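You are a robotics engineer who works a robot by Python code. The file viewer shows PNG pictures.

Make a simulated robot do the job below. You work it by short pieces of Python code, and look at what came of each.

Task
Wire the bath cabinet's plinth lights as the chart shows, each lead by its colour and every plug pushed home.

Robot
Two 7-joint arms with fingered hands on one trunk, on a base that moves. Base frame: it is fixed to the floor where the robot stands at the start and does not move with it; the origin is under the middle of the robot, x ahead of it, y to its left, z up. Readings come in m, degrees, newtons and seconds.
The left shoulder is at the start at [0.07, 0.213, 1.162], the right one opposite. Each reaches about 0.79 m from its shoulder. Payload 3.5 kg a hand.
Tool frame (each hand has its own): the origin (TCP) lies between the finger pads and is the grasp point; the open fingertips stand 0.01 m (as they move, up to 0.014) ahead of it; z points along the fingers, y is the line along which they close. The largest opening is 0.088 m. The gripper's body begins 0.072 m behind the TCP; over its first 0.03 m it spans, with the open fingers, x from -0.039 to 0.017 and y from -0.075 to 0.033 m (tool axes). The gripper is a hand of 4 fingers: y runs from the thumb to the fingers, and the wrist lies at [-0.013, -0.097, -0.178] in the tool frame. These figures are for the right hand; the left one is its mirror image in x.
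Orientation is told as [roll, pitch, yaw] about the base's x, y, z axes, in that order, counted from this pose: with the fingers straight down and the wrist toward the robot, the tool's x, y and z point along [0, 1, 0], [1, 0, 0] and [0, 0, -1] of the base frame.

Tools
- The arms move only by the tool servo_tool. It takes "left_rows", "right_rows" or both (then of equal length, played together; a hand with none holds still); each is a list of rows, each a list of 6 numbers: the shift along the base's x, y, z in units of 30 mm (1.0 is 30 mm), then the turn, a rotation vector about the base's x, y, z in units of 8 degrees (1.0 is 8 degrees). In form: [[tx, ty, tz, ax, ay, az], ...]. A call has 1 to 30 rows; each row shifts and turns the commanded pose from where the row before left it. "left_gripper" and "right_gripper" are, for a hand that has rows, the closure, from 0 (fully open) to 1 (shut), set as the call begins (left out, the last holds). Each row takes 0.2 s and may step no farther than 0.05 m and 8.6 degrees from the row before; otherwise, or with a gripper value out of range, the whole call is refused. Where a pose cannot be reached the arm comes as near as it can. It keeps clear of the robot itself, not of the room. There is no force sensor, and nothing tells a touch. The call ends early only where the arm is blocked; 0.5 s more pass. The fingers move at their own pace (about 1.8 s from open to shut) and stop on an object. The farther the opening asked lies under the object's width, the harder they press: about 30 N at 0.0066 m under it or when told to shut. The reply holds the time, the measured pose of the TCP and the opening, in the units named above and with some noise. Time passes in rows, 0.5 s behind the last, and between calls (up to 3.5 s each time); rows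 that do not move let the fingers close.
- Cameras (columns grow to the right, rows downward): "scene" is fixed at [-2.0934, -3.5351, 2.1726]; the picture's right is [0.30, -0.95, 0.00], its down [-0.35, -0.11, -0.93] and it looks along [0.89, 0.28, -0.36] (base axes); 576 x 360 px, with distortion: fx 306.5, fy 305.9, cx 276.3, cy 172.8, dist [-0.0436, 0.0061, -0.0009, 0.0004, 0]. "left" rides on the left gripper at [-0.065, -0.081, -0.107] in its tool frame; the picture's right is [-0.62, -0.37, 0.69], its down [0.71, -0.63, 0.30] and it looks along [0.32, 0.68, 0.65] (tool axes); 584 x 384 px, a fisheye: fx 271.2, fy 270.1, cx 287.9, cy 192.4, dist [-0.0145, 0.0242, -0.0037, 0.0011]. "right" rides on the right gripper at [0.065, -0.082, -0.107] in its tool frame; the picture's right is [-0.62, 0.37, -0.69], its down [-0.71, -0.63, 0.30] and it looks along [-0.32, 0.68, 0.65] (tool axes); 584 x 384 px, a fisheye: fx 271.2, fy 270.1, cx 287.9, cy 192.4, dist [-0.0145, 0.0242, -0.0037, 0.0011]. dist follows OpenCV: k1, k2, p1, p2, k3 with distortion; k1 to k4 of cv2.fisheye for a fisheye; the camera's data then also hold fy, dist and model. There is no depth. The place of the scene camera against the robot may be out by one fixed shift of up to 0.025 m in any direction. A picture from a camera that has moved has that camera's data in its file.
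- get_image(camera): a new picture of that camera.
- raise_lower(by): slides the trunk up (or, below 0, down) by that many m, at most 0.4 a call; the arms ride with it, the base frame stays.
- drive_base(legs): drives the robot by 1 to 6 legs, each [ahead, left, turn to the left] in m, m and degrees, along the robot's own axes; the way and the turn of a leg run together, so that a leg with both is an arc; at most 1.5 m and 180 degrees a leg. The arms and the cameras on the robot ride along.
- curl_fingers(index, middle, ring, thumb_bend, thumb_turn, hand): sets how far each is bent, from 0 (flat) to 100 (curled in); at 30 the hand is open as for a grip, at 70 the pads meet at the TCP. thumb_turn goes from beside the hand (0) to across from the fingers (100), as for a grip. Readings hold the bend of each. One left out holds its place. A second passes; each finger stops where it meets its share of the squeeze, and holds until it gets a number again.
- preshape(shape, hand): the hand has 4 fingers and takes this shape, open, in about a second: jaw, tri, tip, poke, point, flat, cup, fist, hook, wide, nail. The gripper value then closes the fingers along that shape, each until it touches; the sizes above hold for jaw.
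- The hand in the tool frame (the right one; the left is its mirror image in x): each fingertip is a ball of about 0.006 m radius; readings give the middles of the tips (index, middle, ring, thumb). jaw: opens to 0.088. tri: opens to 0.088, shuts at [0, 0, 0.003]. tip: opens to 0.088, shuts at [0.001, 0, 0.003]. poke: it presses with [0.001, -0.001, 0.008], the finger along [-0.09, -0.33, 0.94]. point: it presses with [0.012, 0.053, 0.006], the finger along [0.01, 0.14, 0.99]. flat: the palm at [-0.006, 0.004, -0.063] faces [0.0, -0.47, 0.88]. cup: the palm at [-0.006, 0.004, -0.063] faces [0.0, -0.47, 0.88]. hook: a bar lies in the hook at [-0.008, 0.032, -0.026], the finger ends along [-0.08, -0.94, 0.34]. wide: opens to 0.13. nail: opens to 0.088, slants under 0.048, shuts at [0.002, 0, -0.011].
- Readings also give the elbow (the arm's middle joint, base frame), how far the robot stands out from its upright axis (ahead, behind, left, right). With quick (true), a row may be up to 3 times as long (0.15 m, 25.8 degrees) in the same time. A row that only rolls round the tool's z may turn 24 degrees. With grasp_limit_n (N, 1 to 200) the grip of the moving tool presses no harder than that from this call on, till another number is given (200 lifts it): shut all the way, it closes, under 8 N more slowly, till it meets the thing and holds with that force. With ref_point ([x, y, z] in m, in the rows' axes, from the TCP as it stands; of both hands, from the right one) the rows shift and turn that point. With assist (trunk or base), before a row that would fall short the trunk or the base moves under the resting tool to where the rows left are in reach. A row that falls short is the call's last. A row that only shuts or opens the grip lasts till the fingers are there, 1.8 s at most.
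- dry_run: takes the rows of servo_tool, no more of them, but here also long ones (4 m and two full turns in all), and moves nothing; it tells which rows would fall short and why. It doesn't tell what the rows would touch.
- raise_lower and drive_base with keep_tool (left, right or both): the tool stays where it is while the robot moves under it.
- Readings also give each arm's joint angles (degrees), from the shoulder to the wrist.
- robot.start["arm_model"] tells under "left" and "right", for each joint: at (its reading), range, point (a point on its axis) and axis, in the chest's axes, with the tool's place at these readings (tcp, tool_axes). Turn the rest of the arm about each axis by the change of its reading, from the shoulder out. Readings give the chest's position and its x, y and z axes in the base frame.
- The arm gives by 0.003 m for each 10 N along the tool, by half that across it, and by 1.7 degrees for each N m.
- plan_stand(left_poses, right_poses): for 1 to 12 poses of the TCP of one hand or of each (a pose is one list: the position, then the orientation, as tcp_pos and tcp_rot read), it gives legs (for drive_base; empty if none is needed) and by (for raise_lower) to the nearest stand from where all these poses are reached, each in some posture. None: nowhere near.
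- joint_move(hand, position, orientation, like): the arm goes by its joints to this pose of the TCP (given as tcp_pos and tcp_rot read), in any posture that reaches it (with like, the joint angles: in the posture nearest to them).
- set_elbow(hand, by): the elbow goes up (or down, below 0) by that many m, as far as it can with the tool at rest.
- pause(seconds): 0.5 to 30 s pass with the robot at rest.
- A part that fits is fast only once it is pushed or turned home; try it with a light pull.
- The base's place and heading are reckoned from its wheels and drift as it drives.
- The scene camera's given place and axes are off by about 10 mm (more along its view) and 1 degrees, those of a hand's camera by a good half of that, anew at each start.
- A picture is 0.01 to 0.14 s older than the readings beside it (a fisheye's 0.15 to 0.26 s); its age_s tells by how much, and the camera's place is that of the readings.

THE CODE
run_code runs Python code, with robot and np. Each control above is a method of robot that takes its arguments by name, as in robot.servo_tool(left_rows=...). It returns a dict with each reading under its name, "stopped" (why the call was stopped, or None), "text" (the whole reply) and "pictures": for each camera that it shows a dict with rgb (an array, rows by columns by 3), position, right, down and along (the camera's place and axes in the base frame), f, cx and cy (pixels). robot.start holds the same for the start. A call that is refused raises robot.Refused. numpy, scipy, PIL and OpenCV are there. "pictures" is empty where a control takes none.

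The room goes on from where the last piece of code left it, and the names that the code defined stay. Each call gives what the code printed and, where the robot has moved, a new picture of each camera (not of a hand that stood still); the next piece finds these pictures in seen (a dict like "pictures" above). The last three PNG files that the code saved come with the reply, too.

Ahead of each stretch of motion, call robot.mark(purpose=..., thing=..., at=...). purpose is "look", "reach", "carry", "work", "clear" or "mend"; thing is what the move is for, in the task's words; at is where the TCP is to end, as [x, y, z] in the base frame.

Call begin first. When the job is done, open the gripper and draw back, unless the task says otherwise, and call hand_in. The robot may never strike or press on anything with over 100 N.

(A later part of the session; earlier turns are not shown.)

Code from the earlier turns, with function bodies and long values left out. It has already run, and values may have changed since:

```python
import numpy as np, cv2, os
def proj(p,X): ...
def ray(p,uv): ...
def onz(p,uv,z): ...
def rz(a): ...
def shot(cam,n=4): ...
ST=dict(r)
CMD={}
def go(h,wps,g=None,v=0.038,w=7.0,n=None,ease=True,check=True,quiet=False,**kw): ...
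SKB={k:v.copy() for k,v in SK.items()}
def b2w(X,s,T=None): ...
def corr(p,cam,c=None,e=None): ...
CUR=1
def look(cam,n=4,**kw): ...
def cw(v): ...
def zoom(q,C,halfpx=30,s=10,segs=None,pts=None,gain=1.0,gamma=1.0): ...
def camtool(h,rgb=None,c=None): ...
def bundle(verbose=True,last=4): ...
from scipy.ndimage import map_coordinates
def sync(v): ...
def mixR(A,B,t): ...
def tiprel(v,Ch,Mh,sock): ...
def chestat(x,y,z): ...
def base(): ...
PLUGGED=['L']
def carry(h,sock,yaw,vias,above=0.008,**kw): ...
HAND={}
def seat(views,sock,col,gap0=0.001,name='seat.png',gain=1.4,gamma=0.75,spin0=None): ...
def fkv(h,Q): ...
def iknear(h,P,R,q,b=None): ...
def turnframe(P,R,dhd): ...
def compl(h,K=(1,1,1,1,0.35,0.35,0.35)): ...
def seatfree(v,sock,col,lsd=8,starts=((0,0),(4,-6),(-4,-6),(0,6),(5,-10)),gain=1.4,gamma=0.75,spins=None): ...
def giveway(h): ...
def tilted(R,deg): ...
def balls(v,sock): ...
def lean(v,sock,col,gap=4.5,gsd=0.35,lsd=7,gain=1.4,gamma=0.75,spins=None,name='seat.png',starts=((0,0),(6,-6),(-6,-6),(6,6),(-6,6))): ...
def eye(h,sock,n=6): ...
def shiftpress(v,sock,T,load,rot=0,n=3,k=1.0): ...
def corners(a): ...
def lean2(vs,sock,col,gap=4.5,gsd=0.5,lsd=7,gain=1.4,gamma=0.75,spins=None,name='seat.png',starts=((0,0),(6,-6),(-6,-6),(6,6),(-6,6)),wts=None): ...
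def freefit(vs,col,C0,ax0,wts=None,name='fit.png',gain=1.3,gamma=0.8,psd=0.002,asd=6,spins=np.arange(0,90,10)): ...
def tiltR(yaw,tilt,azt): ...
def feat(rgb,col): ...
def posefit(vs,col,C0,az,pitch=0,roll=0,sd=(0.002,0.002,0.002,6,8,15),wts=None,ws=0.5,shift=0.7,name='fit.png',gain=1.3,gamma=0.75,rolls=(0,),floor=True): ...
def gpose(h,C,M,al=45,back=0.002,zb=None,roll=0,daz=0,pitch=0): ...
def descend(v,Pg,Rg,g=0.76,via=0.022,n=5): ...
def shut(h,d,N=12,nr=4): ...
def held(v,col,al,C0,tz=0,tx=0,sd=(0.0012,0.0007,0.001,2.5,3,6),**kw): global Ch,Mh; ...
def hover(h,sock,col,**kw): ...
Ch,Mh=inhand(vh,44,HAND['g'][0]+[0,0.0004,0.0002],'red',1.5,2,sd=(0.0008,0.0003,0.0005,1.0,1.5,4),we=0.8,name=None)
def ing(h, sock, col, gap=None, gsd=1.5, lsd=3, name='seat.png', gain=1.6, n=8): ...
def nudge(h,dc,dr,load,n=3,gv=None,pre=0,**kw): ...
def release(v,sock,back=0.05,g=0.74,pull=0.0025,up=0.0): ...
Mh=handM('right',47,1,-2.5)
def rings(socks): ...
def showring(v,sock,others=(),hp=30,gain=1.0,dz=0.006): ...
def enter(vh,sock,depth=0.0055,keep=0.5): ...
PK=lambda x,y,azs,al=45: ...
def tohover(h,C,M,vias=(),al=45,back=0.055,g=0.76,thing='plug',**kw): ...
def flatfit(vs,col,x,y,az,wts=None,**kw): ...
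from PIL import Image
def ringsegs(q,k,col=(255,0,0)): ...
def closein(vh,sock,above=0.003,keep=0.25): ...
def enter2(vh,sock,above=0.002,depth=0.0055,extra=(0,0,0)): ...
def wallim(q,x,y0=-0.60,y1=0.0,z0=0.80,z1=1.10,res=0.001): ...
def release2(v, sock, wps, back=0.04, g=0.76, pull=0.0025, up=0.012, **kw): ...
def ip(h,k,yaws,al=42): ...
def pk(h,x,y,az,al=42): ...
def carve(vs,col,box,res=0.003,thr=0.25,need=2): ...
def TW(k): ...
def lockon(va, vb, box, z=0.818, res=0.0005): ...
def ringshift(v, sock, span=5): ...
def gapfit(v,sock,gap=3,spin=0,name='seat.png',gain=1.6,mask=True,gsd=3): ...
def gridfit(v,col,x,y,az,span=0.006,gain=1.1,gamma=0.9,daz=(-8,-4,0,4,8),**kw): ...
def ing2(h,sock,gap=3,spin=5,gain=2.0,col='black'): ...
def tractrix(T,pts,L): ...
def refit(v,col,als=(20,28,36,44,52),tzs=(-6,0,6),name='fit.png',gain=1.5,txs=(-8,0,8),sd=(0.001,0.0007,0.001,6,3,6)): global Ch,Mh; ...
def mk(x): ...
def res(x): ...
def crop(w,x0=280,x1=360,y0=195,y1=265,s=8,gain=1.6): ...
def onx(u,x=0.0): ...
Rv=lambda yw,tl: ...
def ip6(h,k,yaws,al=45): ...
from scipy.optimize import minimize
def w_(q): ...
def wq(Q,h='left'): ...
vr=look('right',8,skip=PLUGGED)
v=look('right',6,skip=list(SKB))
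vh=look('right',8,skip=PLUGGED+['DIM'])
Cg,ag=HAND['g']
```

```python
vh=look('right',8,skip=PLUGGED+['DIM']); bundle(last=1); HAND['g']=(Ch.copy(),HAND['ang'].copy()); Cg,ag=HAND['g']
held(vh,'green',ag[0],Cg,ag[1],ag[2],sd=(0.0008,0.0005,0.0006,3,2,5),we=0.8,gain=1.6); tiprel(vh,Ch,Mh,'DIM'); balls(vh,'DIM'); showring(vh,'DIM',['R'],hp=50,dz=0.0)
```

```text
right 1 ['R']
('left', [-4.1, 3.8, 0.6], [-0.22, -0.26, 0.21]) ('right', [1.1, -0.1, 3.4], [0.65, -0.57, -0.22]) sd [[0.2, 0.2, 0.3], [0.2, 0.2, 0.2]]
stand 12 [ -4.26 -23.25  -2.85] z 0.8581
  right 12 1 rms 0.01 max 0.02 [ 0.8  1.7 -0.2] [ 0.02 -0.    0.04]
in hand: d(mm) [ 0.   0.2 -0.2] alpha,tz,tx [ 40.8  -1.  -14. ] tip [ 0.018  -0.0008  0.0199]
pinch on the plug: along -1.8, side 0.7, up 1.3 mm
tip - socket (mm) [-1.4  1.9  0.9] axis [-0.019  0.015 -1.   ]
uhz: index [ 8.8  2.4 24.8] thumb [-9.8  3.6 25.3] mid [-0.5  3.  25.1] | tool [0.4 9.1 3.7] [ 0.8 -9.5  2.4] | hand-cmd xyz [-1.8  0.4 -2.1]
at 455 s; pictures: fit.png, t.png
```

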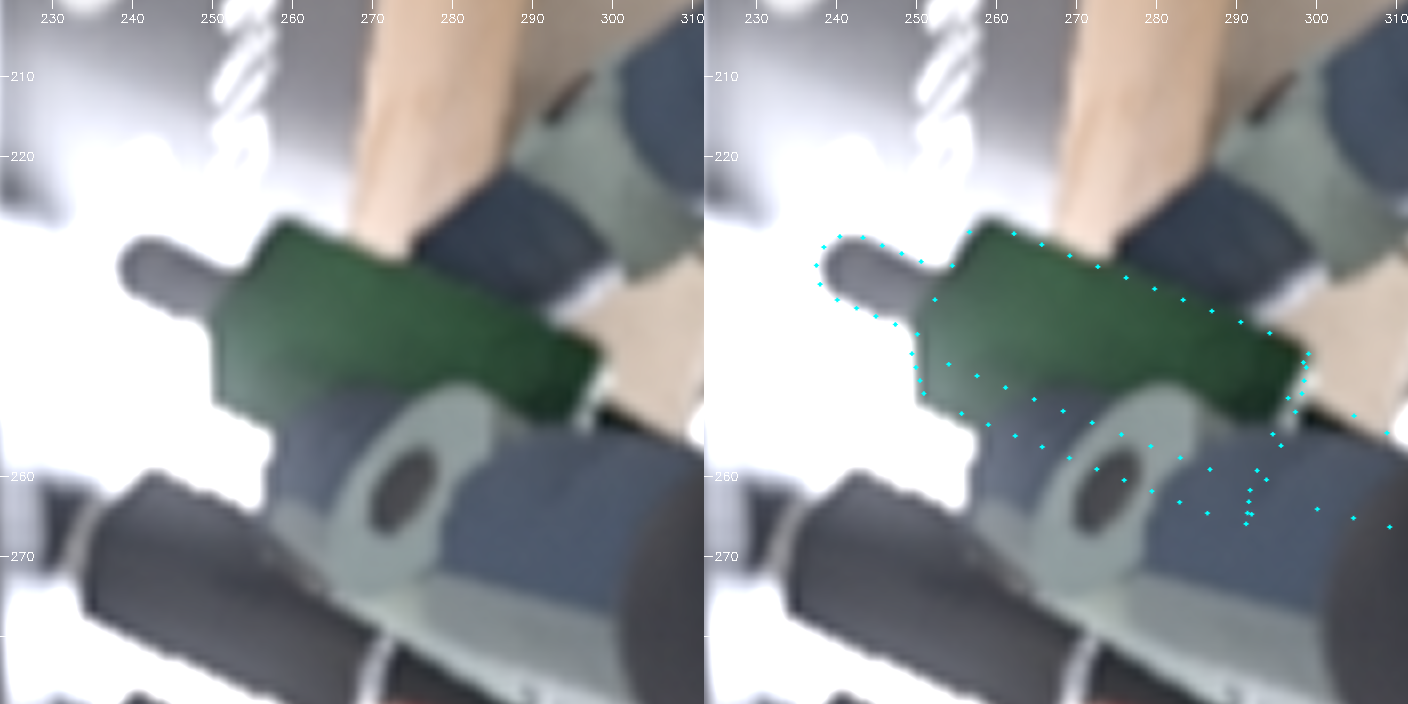

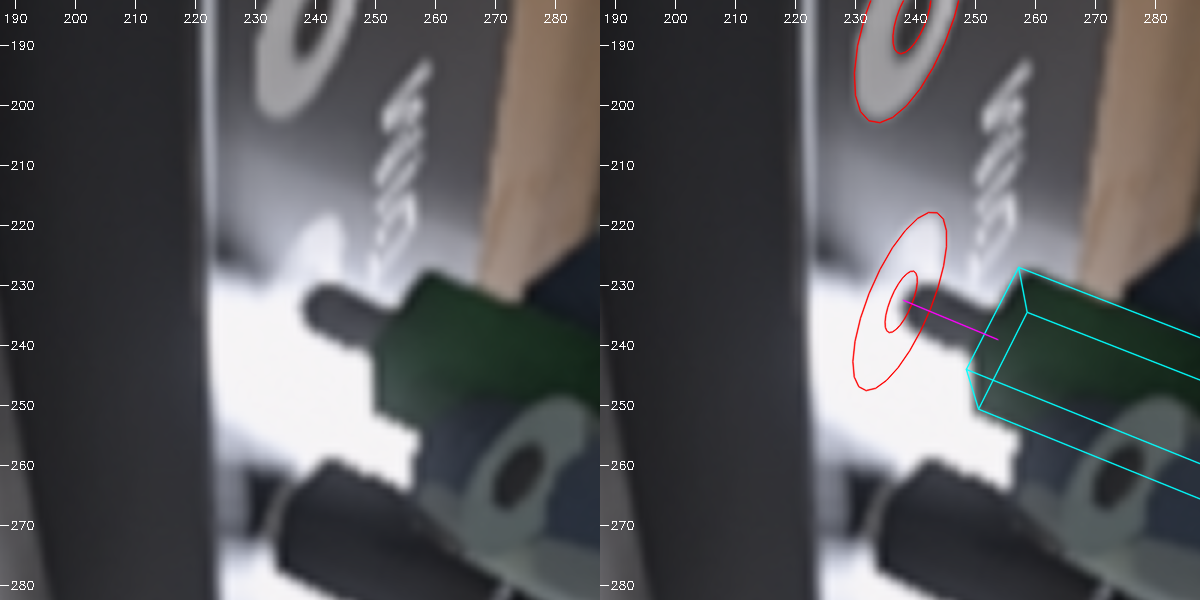

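```python
q=cw(vh); Image.fromarray(zoom(q,(150,240),150,4,segs=rings(['R','DIM','D','COUT','E']))).save('t.png')
```

```text
at 455 s; pictures: t.png
```

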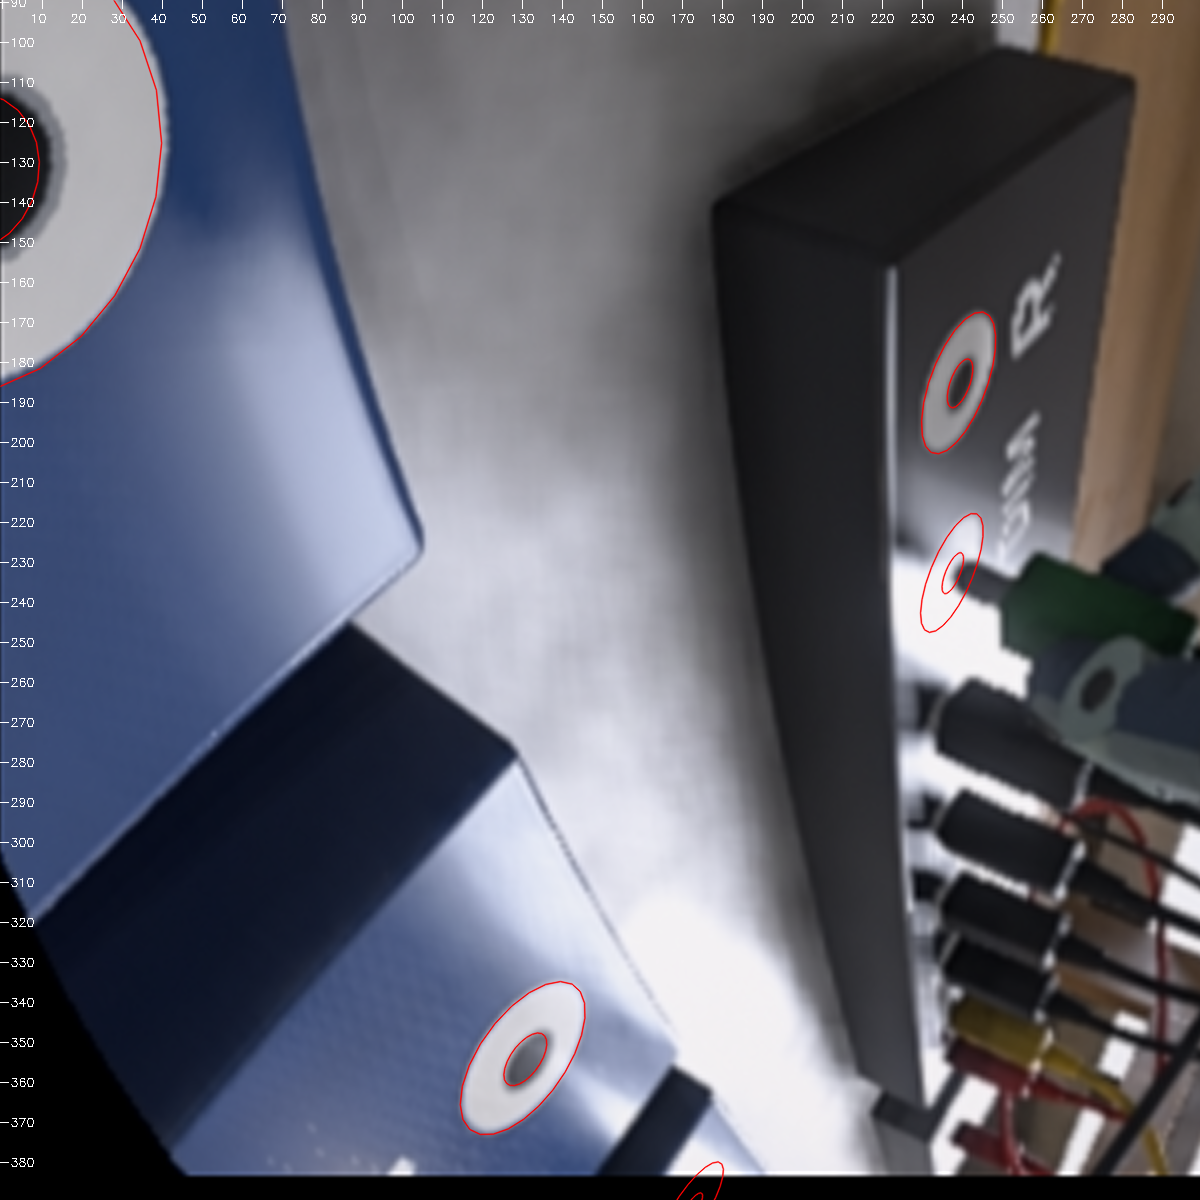

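```python
r=enter2(vh,'DIM',above=0.0012,depth=0.005)
```

```text
right 5 rows; stopped None pos [ 0.7475 -0.2889  0.8808] err [ 0.1 -1.2  1.1] w 0.0069 q [89.8, 20.6, -23.3, 102.9, 37.0, 13.2, 34.7] chest z 1.2711
at 457 s; pictures: scene, right
```

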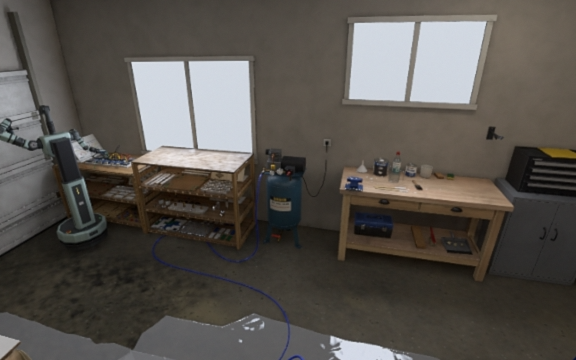

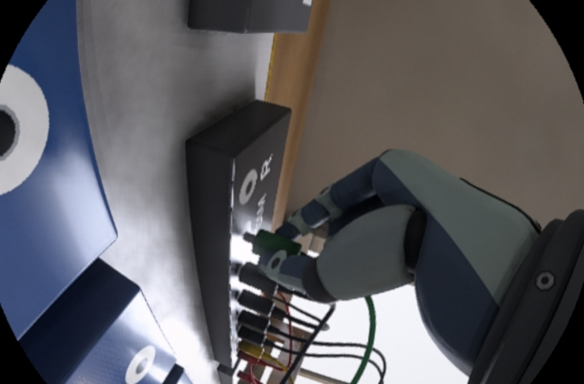

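```python
v=ing('right','DIM','green'); showring(v,'DIM',['R'],hp=50,dz=0.0)
```

```text
right 0 []
uhz: index [10.2  0.3 20.2] thumb [-8.2  0.4 22.7] mid [ 1.   0.4 21.4] | tool [2.2 9.2 4.3] [ 0.  -9.1  2.3] | hand-cmd xyz [ 0.8 -1.   2.8]
tip - socket (mm) [ 0.9 -1.1 -2.2] axis [ 0.005 -0.002 -1.   ]
GAP 8.6 lean across (toward index) 0.3 along ray 3.8 spin -6 | hand offset across/along mm -0.1 1.4
at 457 s; pictures: seat.png, t.png
```

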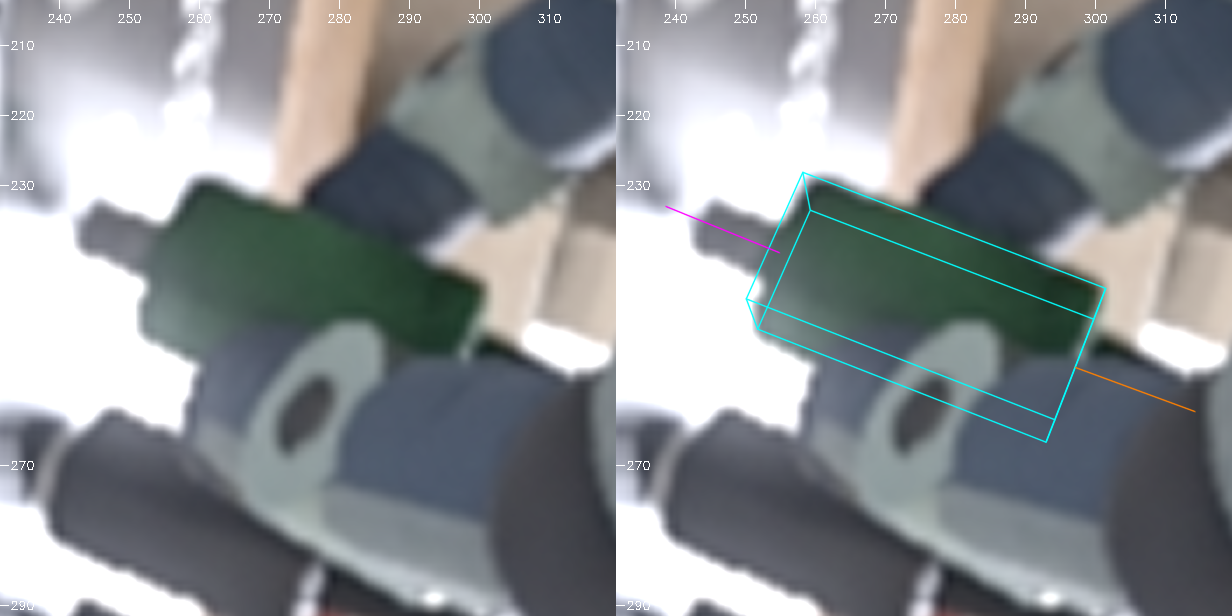

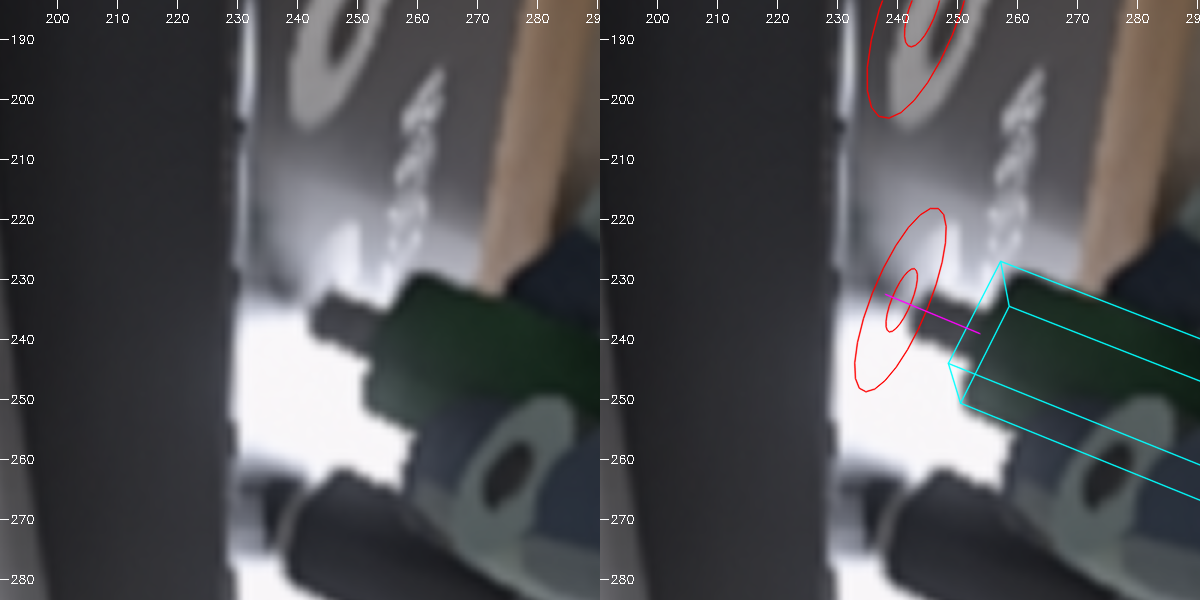

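```python
def ringfit(v,socks,verbose=True):
    # refine the view's own pose offset on the outer rims of the given sockets (partly seen or flat ones too)
    t=np.linspace(0,2*np.pi,60,endpoint=False); D=np.stack([np.cos(t),np.sin(t),0*t],1)
    X=np.array([b2w(SKB[k],CUR)+0.0093*D for k in socks]); I0=np.asarray(v['rgb'],np.float32).min(-1); e0=v['e'].copy(); sd=np.array([.001]*3+[.0015]*3)
    def cost(x,I,d):
        uv=proj(corr(v['p'],v['cam'],e=x*sd),X); tg=np.roll(uv,-1,1)-np.roll(uv,1,1); w=np.linalg.norm(tg,axis=2); n=np.stack([tg[...,1],-tg[...,0]],2)/w[...,None]
        n*=np.sign(((uv-uv.mean(1,keepdims=True))*n).sum(2))[...,None]; s=lambda P: map_coordinates(I,[P[...,1],P[...,0]],order=1,mode='nearest')
        ok=(uv[...,0]>3)&(uv[...,0]<580)&(uv[...,1]>3)&(uv[...,1]<380); g=s(uv-d*n)-s(uv+d*n)
        return -3.0*(ok*np.minimum(w,3)*g/(np.abs(g)+60)).sum()+0.5*(x@x)
    x=e0/sd
    for bl,d in((1.8,2.0),(0.6,0.9)):
        I=cv2.GaussianBlur(I0,(0,0),bl)
        if bl>1: x=min((np.array([i,j,k,0,0,0.]) for i in(-2,-1,0,1,2) for j in(-2,-1,0,1,2) for k in np.arange(-3,3.1,1)),key=lambda x:cost(x,I,d))
        x=minimize(cost,x,args=(I,d),method='Nelder-Mead',options=dict(initial_simplex=np.vstack([x,x+0.5*np.eye(6)]),xatol=0.01,fatol=0.01,maxfev=1500)).x
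    v['e']=x*sd; v['obs']={}
    if verbose: print('ringfit',np.round(v['e'][:3]*1000,1),np.round(np.degrees(v['e'][3:]),2),'camera at',np.round(cw(v)['position'],4))
EYE=[]
_eye0=eye
def eye(h,sock,n=6):
    v=look(h,n,skip=PLUGGED+[sock],half=0.016); bundle(verbose=False)
    if EYE: ringfit(v,EYE)
    balls(v,sock); return v
EYE[:]=['R','D','E']
v=ing('right','DIM','green'); q=cw(v); Image.fromarray(zoom(q,(150,240),150,4,segs=rings(['R','DIM','D','COUT','E']))).save('t.png')
```

```text
right 0 []
ringfit [-0.9  0.9 -1.4] [0.03 0.01 0.08] camera at [ 0.6479 -0.182   0.9001]
uhz: index [ 9.6  1.5 18.7] thumb [-8.8  1.6 21.2] mid [ 0.4  1.5 19.9] | tool [2.2 9.2 4.3] [ 0.  -9.1  2.3] | hand-cmd xyz [0.  0.1 1.3]
tip - socket (mm) [ 0.1 -0.1 -3.7] axis [ 0.004 -0.002 -1.   ]
GAP 6.9 lean across (toward index) 0.7 along ray 3.9 spin -5 | hand offset across/along mm 0.0 0.1
at 457 s; pictures: seat.png, t.png
```

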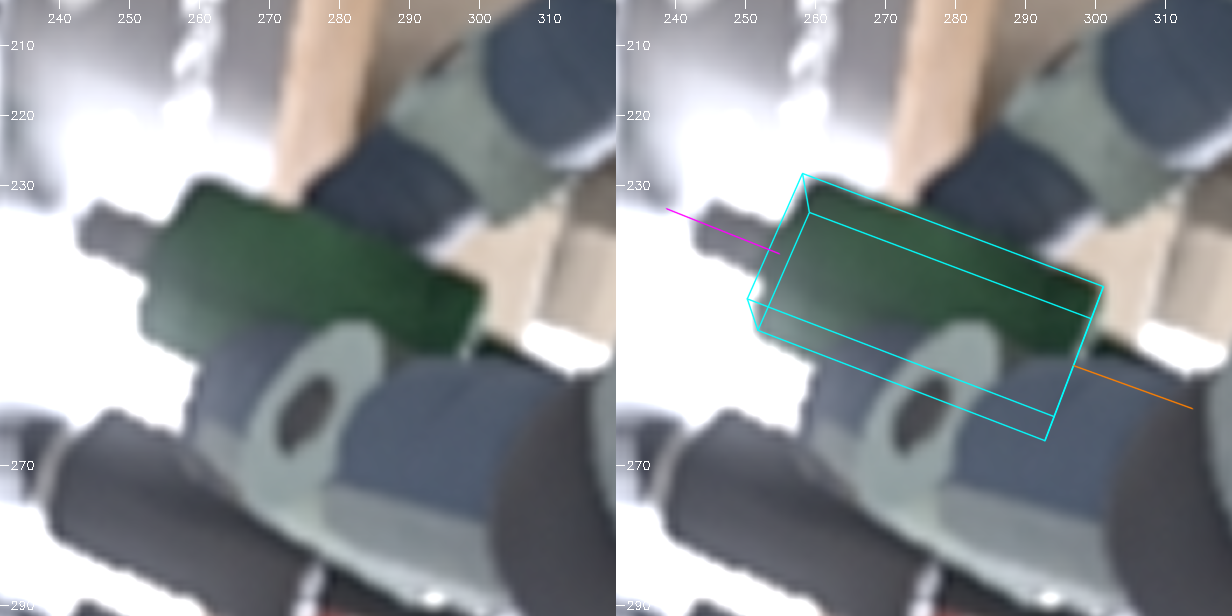

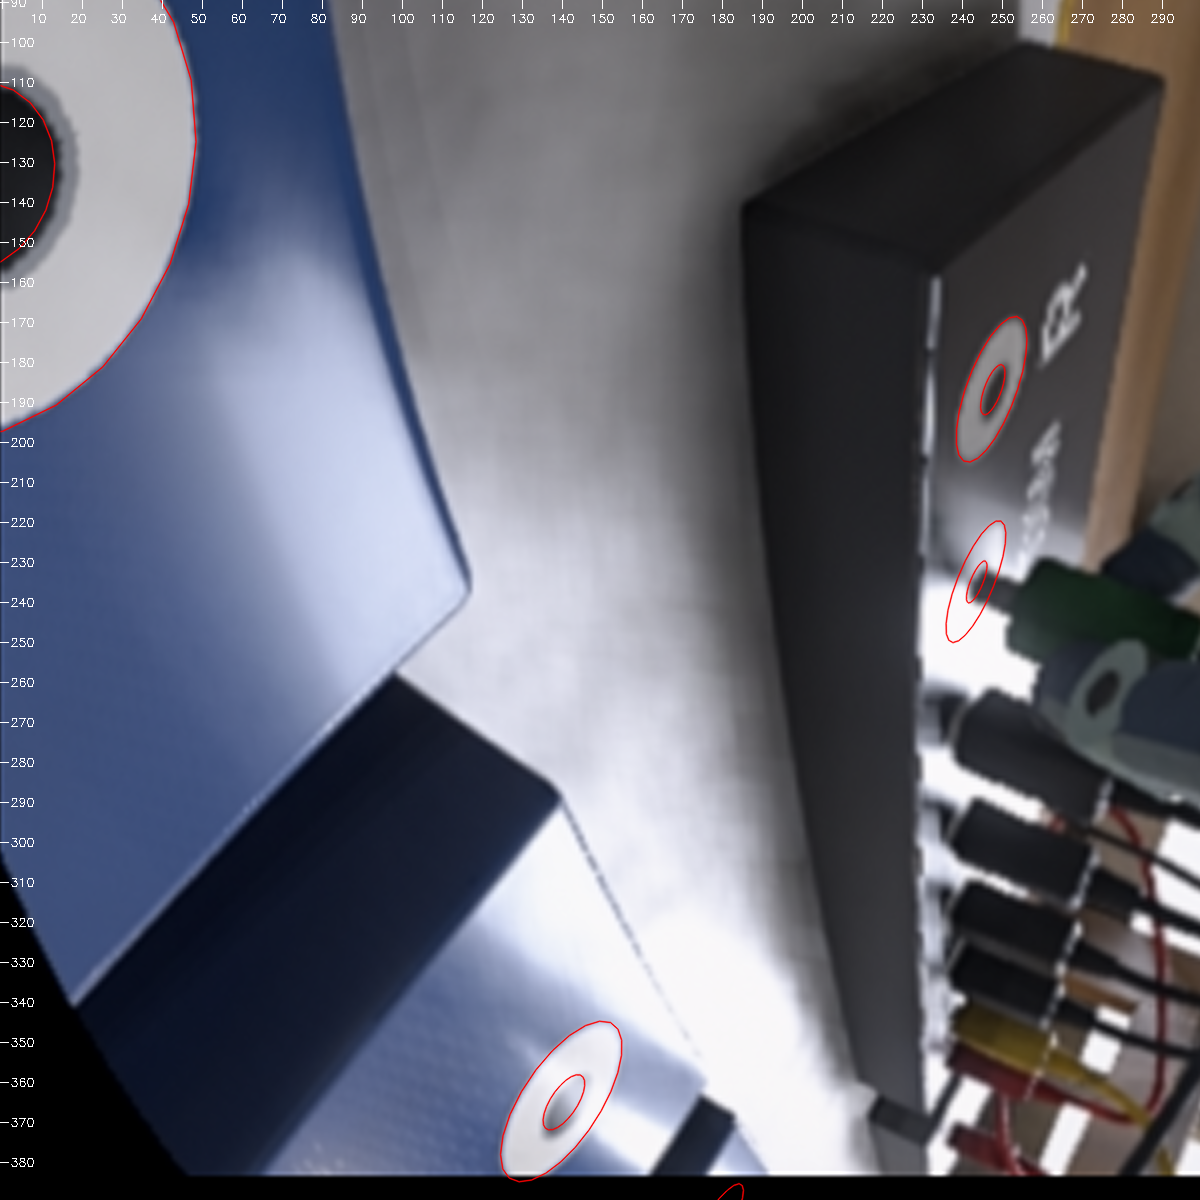

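```python
r=nudge('right',0.0,0.5,7.0,n=3,pre=2,g=1.0,grasp_limit_n=24)
```

```text
right 5 rows; stopped None pos [ 0.7466 -0.2872  0.8776] err [ 1.3 -0.6  4.9] w 0.0068 q [88.6, 20.3, -22.6, 101.9, 37.6, 12.8, 35.3] chest z 1.2717
at 458 s; pictures: scene, right
```

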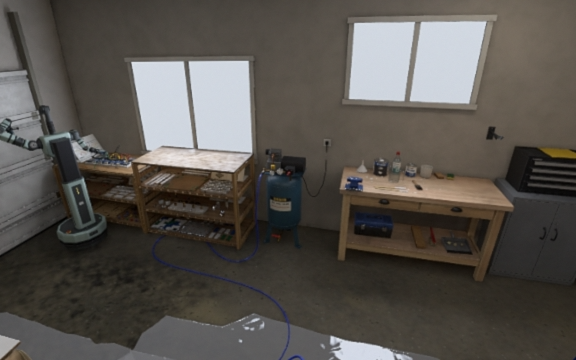

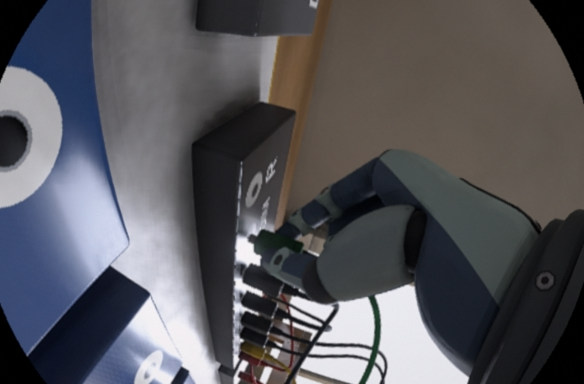

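```python
v=ing('right','DIM','green',gap=3,gsd=3)
```

```text
right 1 ['R']
ringfit [-0.9  0.6  0.4] [0.08 0.04 0.21] camera at [ 0.647  -0.1814  0.8952]
uhz: index [ 8.4  3.2 16.1] thumb [-7.7  3.2 16.2] mid [ 0.4  3.2 16.2] | tool [1.3 8.3 2.7] [ 0.9 -7.8  2.4] | hand-cmd xyz [ 1.6 -0.2  4.1]
tip - socket (mm) [-0.2  0.9 -7.9] axis [ 0.01  -0.003 -1.   ]
GAP 4.1 lean across (toward index) 2.0 along ray 3.0 spin -3 | hand offset across/along mm 0.5 -0.8
at 458 s; pictures: seat.png
```

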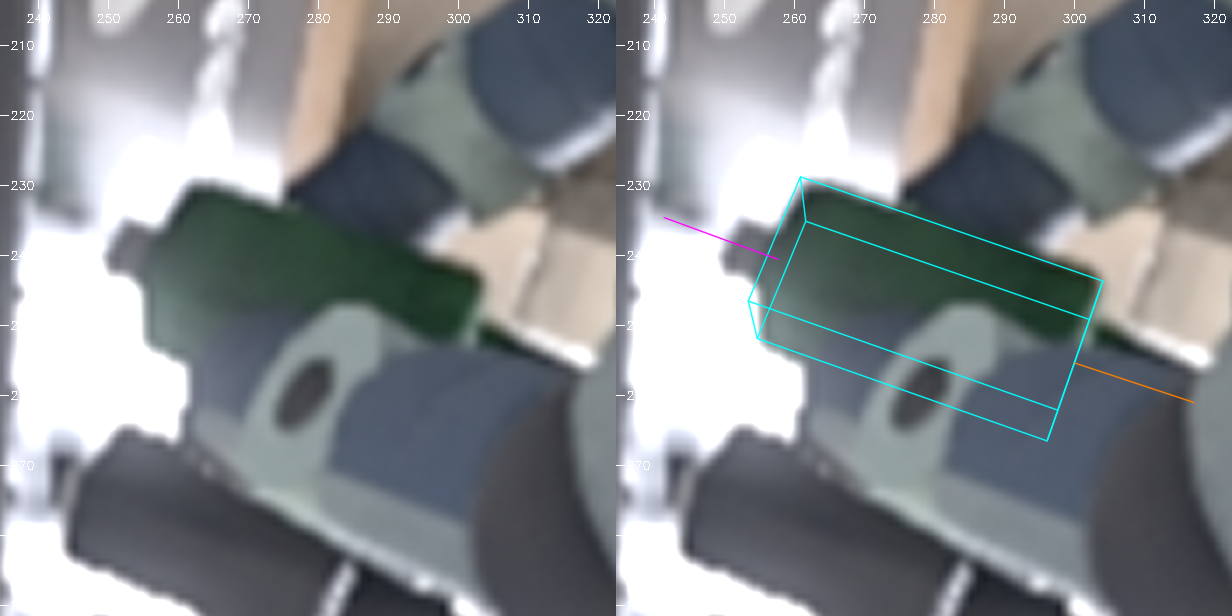

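```python
r=nudge('right',-0.6,1.0,6.0,n=3)
```

```text
right 3 rows; stopped None pos [ 0.7446 -0.2882  0.8726] err [ 1.2 -1.7  5.9] w 0.0069 q [87.6, 20.1, -22.0, 101.3, 38.3, 12.6, 36.1] chest z 1.2708
at 459 s; pictures: scene, right
```

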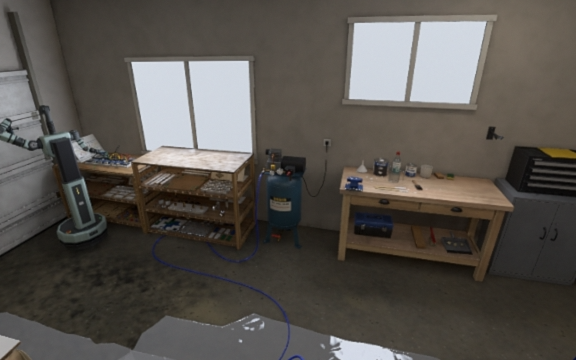

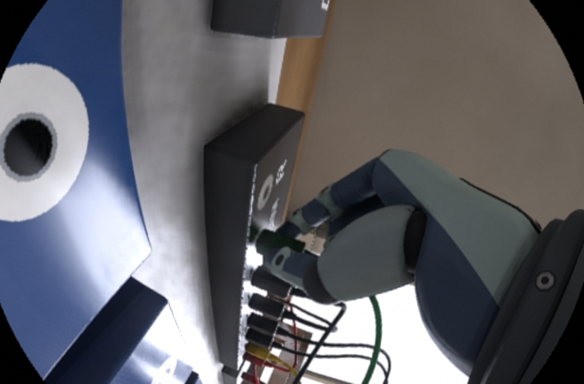

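```python
v=ing('right','DIM','green',gap=2,gsd=3)
```

```text
right 1 ['R']
ringfit [-1.   0.2 -0.4] [0.3 0.1 0.2] camera at [ 0.6457 -0.1818  0.8906]
uhz: index [ 8.7  2.2 12.7] thumb [-9.   3.2 14.5] mid [-0.1  2.7 13.6] | tool [ 0.3 10.1  2.8] [-0.8 -7.5  0.5] | hand-cmd xyz [ 2.2 -0.8  5.8]
tip - socket (mm) [ -1.5   0.4 -12.2] axis [ 0.013 -0.003 -1.   ]
GAP 0.3 lean across (toward index) 1.0 along ray 2.7 spin -3 | hand offset across/along mm -0.8 -1.3
at 459 s; pictures: seat.png
```

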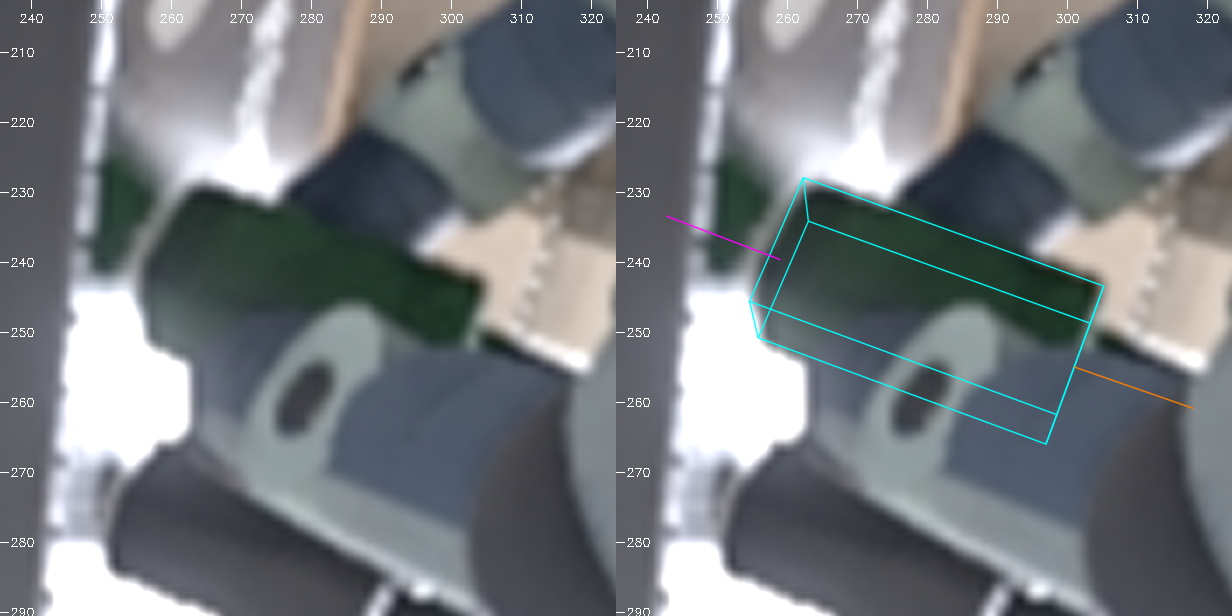

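```python
release(v,'DIM',back=0.06,g=0.76,up=0.03,pull=0.002); EYE[:]=[]
```

```text
right 2 rows; stopped None pos [ 0.7456 -0.2877  0.8735] err mm [ 0.1 -0.4 -1. ] rot err [-0.1 -0.1 -0.1] w 0.0068 q [88.6, 20.4, -22.5, 102.2, 37.5, 13.0, 35.4] chest z 1.2713
right 6 rows; stopped None pos [ 0.7362 -0.2433  0.9433] err [-0.9 -0.6  1.6] w 0.0211 q [103.4, 14.9, -25.2, 111.0, 38.4, 8.1, 31.3] chest z 1.2711
at 463 s; pictures: scene, right
```

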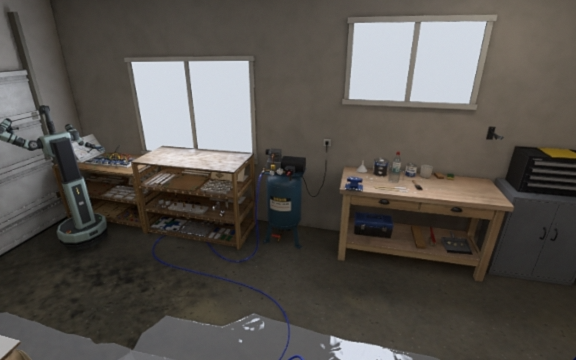

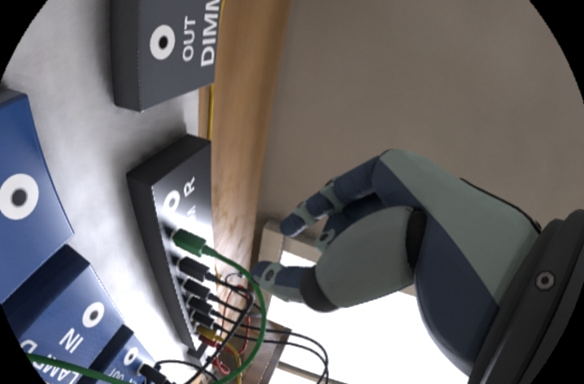

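```python
v=look('right',8,skip=PLUGGED); bundle(last=1); seat([v],'DIM','green'); vD=v
Image.fromarray(cv2.resize(np.clip(v['rgb']*1.2,0,255).astype(np.uint8),None,fx=2,fy=2,interpolation=cv2.INTER_CUBIC)).save('r.png')
p=shot('scene',8); Image.fromarray(zoom(p,(100,150),40,12,gain=1.3)).save('s.png')
```

```text
right 3 ['E', 'D', 'DIMMER']
('left', [-4.1, 3.8, 0.6], [-0.22, -0.25, 0.21]) ('right', [1.1, -0.2, 3.4], [0.65, -0.56, -0.22]) sd [[0.2, 0.2, 0.3], [0.2, 0.2, 0.2]]
stand 12 [ -3.83 -23.57  -2.97] z 0.8581
  right 12 3 rms 0.17 max 0.38 [-1.   0.5  0.3] [-0.03 -0.03  0.03]
DIM gap mm 0.3 lean 0.1 0.6 spin 81
at 463 s; pictures: seat.png, r.png, s.png
```

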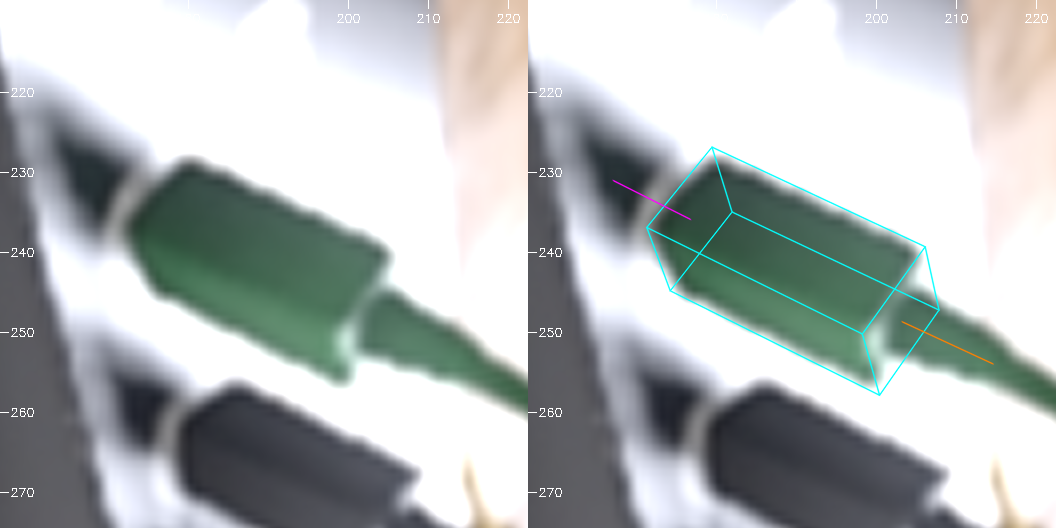

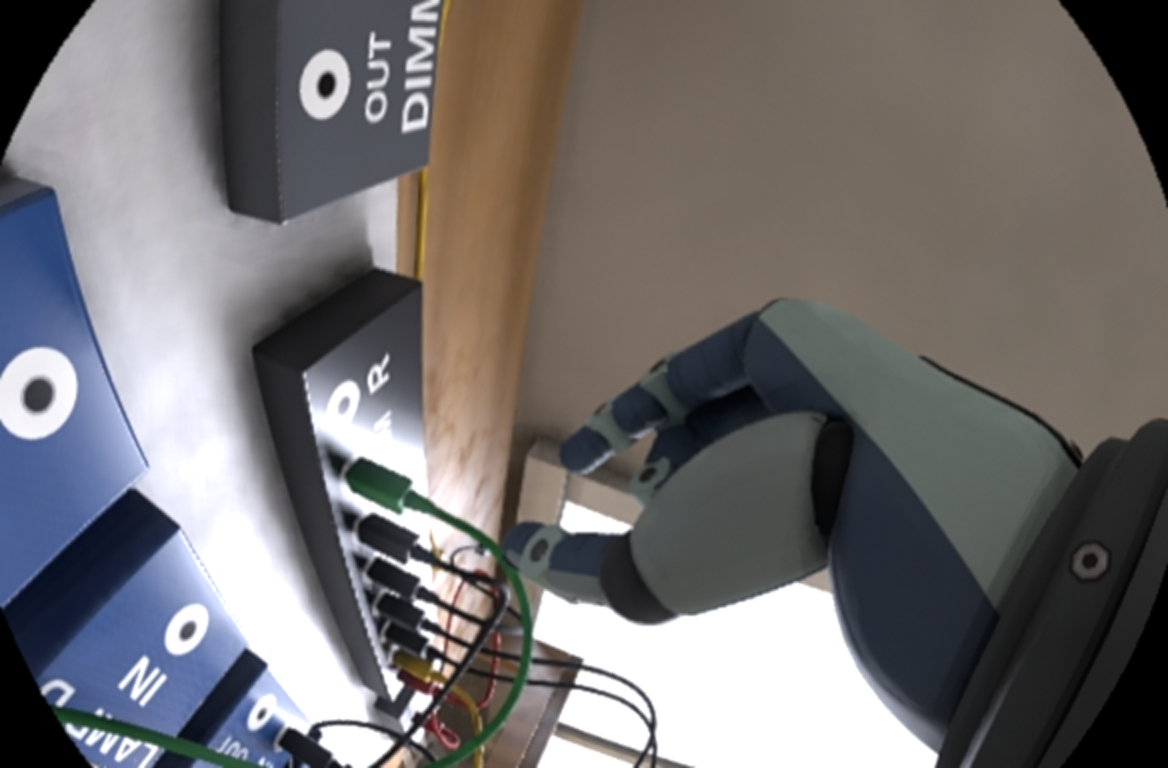

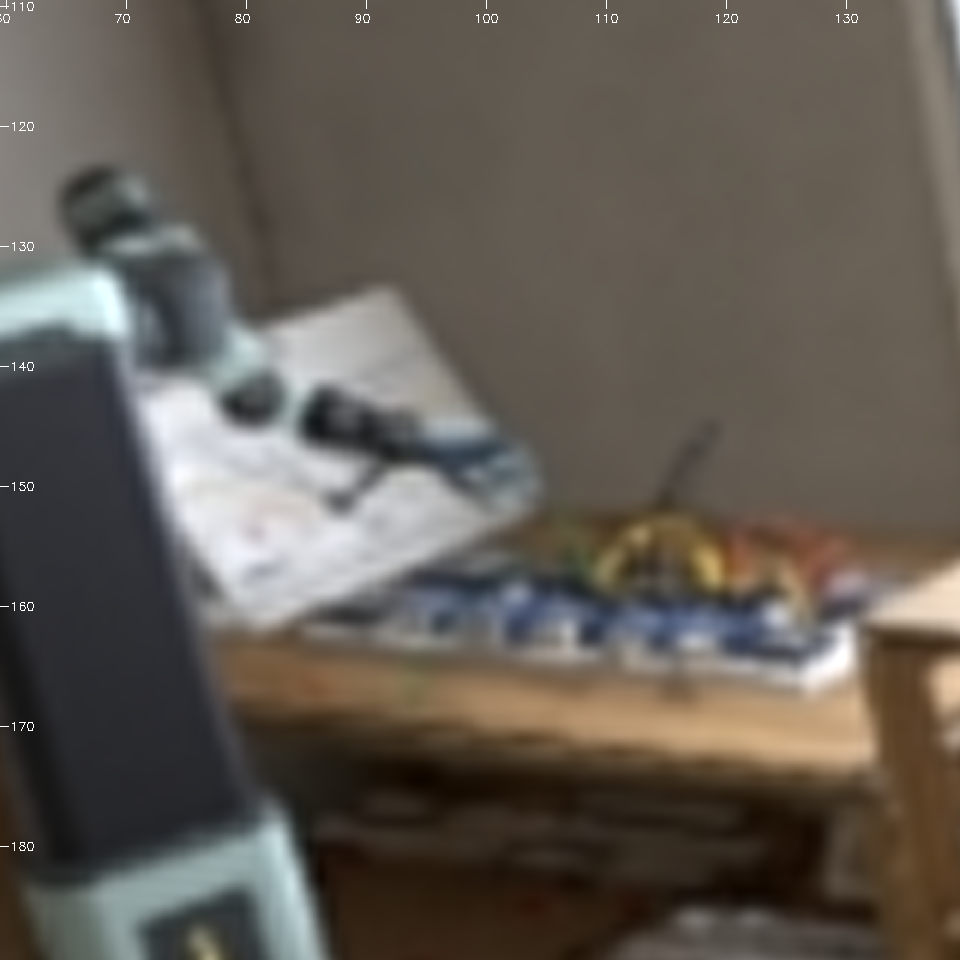

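```python
X=onz(cw(vr),(71,111),0.818); CY,MY=gridfit(vr,'yellow',X[0],X[1],90,span=0.006,gain=1.3)
b=[*base(),1.271]; A=rz(-b[2]); c_=chestat(b[0],b[1],b[3])
def armat(h,P,R,q):
    q,e=iknear(h,P,R,q); p_,r_,pts,_=fkv(h,q[None]); W=pts[0]@rz(-base()[2])+chestat(*base()[:2],ST['chest position'][2])
    print('q',np.round(q),'e %.4f'%e,'elbow',np.round(W[3],2),'j5',np.round(W[4],2),'wrist',np.round(W[5],2),'j7',np.round(W[6],2)); return q
Pg,Rg=gpose('right',CY,MY,44)
for like in (ST['right_joint angles'],[117,48,24,77,0,6,7],[130,30,-30,90,30,20,60]): armat('right',Pg,Rg,like)
# trace the green cable, the black3 cable and the yellow tail in the first overview
q=cw(vr); Image.fromarray(zoom(q,(115,265),60,8,gain=1.2)).save('t.png')
```

```text
yellow centre [ 0.8551 -0.0962  0.818 ] az 92.4 pitch -1.1 roll 0.8 shifts [] costs [(-279.6, 1)]
q [ 65.  60.   4.  53. -40.  28.  34.] e 0.0000 elbow [ 0.62 -0.25  1.18] j5 [ 0.75 -0.27  1.  ] wrist [ 0.76 -0.24  0.94] j7 [ 0.8  -0.21  0.91]
q [ 61.  65.  19.  54. -38.  22.  23.] e 0.0000 elbow [ 0.63 -0.27  1.18] j5 [ 0.75 -0.28  1.  ] wrist [ 0.76 -0.24  0.94] j7 [ 0.8  -0.21  0.91]
q [ 67.  53. -10.  53. -40.  35.  47.] e 0.0000 elbow [ 0.62 -0.22  1.18] j5 [ 0.75 -0.26  1.01] wrist [ 0.76 -0.24  0.94] j7 [ 0.8  -0.21  0.91]
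at 463 s; pictures: fit.png, t.png
```

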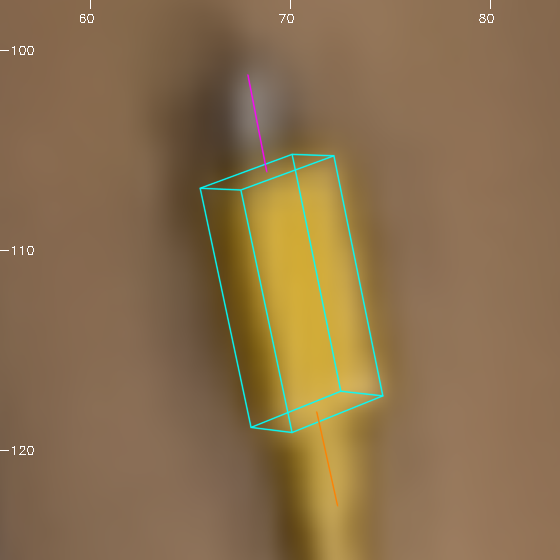

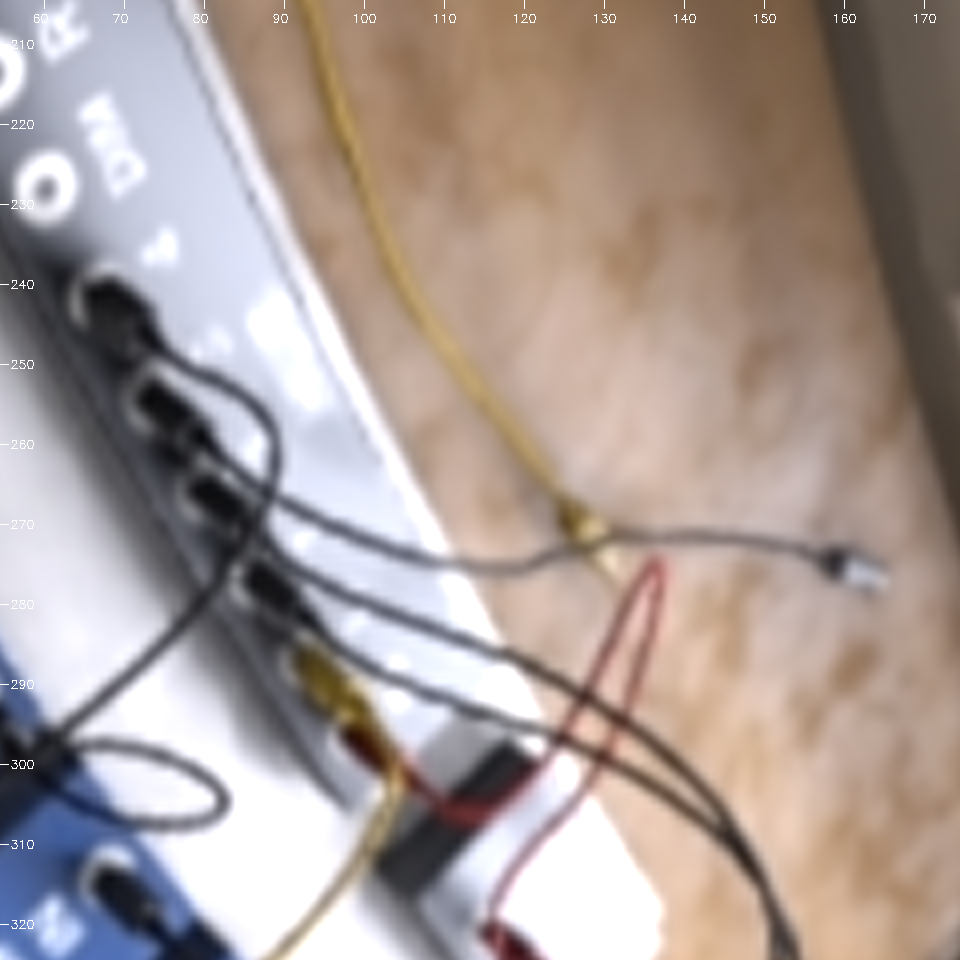

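```python
C,M=CY.copy(),MY.copy(); Pg,Rg=gpose('right',C,M,44); sync(vD); P0,R0_=CMD['right']
robot.mark(purpose='reach',thing='yellow lead, plug for hub R',at=list(map(float,Pg)))
r=go('right',[((0.785,-0.165,0.965),mixR(R0_,Rg,0.45)),((0.845,-0.122,0.915),mixR(R0_,Rg,0.9)),(Pg-Rg[:,2]*0.028+[0,0,0.025],Rg)],g=0.76,v=0.035,w=7.5); print(ST['right_elbow'])
```

```text
right 15 rows; stopped None pos [ 0.8564 -0.1207  0.8641] err mm [-0.2 -0.6 -0.8] rot err [-0.   0.2  0.2] w 0.0211 q [81.1, 75.0, 9.0, 65.6, -39.3, 16.8, 12.1] chest z 1.2716
[0.6326, -0.3009, 1.232]
at 467 s; pictures: scene, right
```

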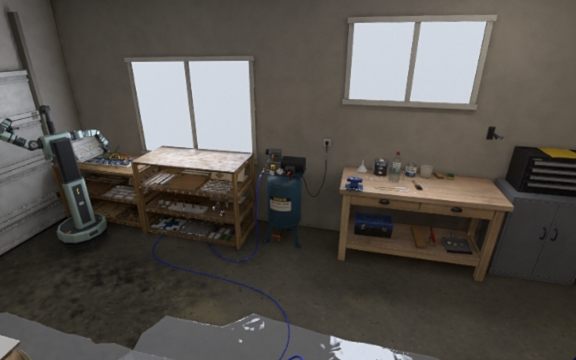

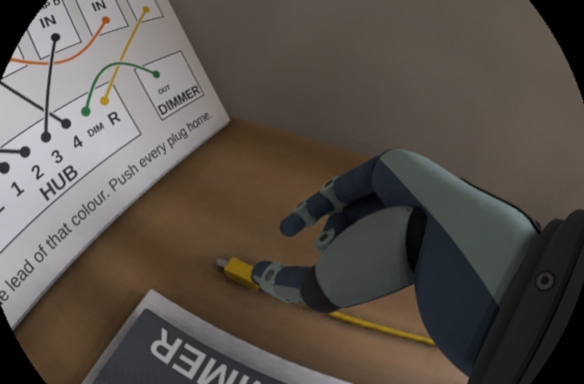

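```python
v=look('right',6,skip=PLUGGED); C,M=gridfit(v,'yellow',C[0]-0.002,C[1]-0.002,92,span=0.007,gain=1.4)
```

```text
right 0 []
yellow centre [ 0.8554 -0.0971  0.8184] az 89.2 pitch 0.2 roll -1.3 shifts [] costs [(-199.8, -1)]
at 467 s; pictures: fit.png
```

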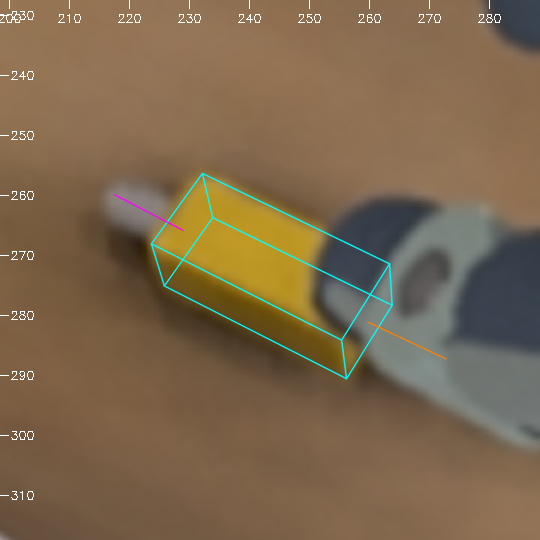

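```python
qt=camtool('right',v['rgb']); Pg,Rg=gpose('right',C,M,44,0.0025,zb=0.8182)
def onxt(uv,x=0.0):
    d=ray(qt,uv); o=np.array(qt['position']); return o+d*(x-o[0])/d[0]
for nm,a_,b_ in [('tip',(266,260),(262,283)),('distal',(292,267),(292,303)),('joint',(312,266),(325,313)),('thenar1',(340,228),(365,303)),('thenar2',(385,208),(400,290)),('base',(410,205),(418,283))]:
    m=(np.array(a_)+b_)/2; X=onxt(m); rad=np.arccos(ray(qt,a_)@ray(qt,b_))/2*np.linalg.norm(X-qt['position'])
    print(nm,np.round(X*1000),'r %.1f'%(rad*1000),'world',np.round(Pg+Rg@X,3))
q=cw(v)
print('dimmer back edge',[np.round(onz(q,uv,0.858),3) for uv in [(136,308),(200,345),(280,380)]],'board',[np.round(onz(q,uv,0.831),3) for uv in [(151,289),(250,345),(340,380)]])
```

```text
tip [  0. -17.   4.] r 6.1 world [ 0.839 -0.099  0.817]
distal [  0. -27. -22.] r 7.8 world [ 0.828 -0.117  0.836]
joint [  0. -31. -38.] r 9.4 world [ 0.824 -0.128  0.848]
thenar1 [  0. -22. -51.] r 14.8 world [ 0.834 -0.137  0.857]
thenar2 [  0. -18. -67.] r 14.6 world [ 0.837 -0.148  0.868]
base [  0. -18. -75.] r 13.1 world [ 0.837 -0.154  0.874]
dimmer back edge [array([ 0.79 , -0.072,  0.858]), array([ 0.793, -0.112,  0.858]), array([ 0.796, -0.152,  0.858])] board [array([ 0.808, -0.055,  0.831]), array([ 0.81 , -0.128,  0.831]), array([ 0.812, -0.181,  0.831])]
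at 467 s; pictures: none, as the robot has not moved
```

```python
r=descend(v,Pg,Rg,n=4)
```

```text
right 4 rows; stopped None pos [ 0.8532 -0.1015  0.8217] err mm [-2.8  0.6  1.7] rot err [ 0.4 -0.2  0.1] w 0.0217 q [64.5, 65.0, 16.8, 56.8, -36.5, 25.0, 24.8] chest z 1.2706
at 469 s; pictures: scene, right
```

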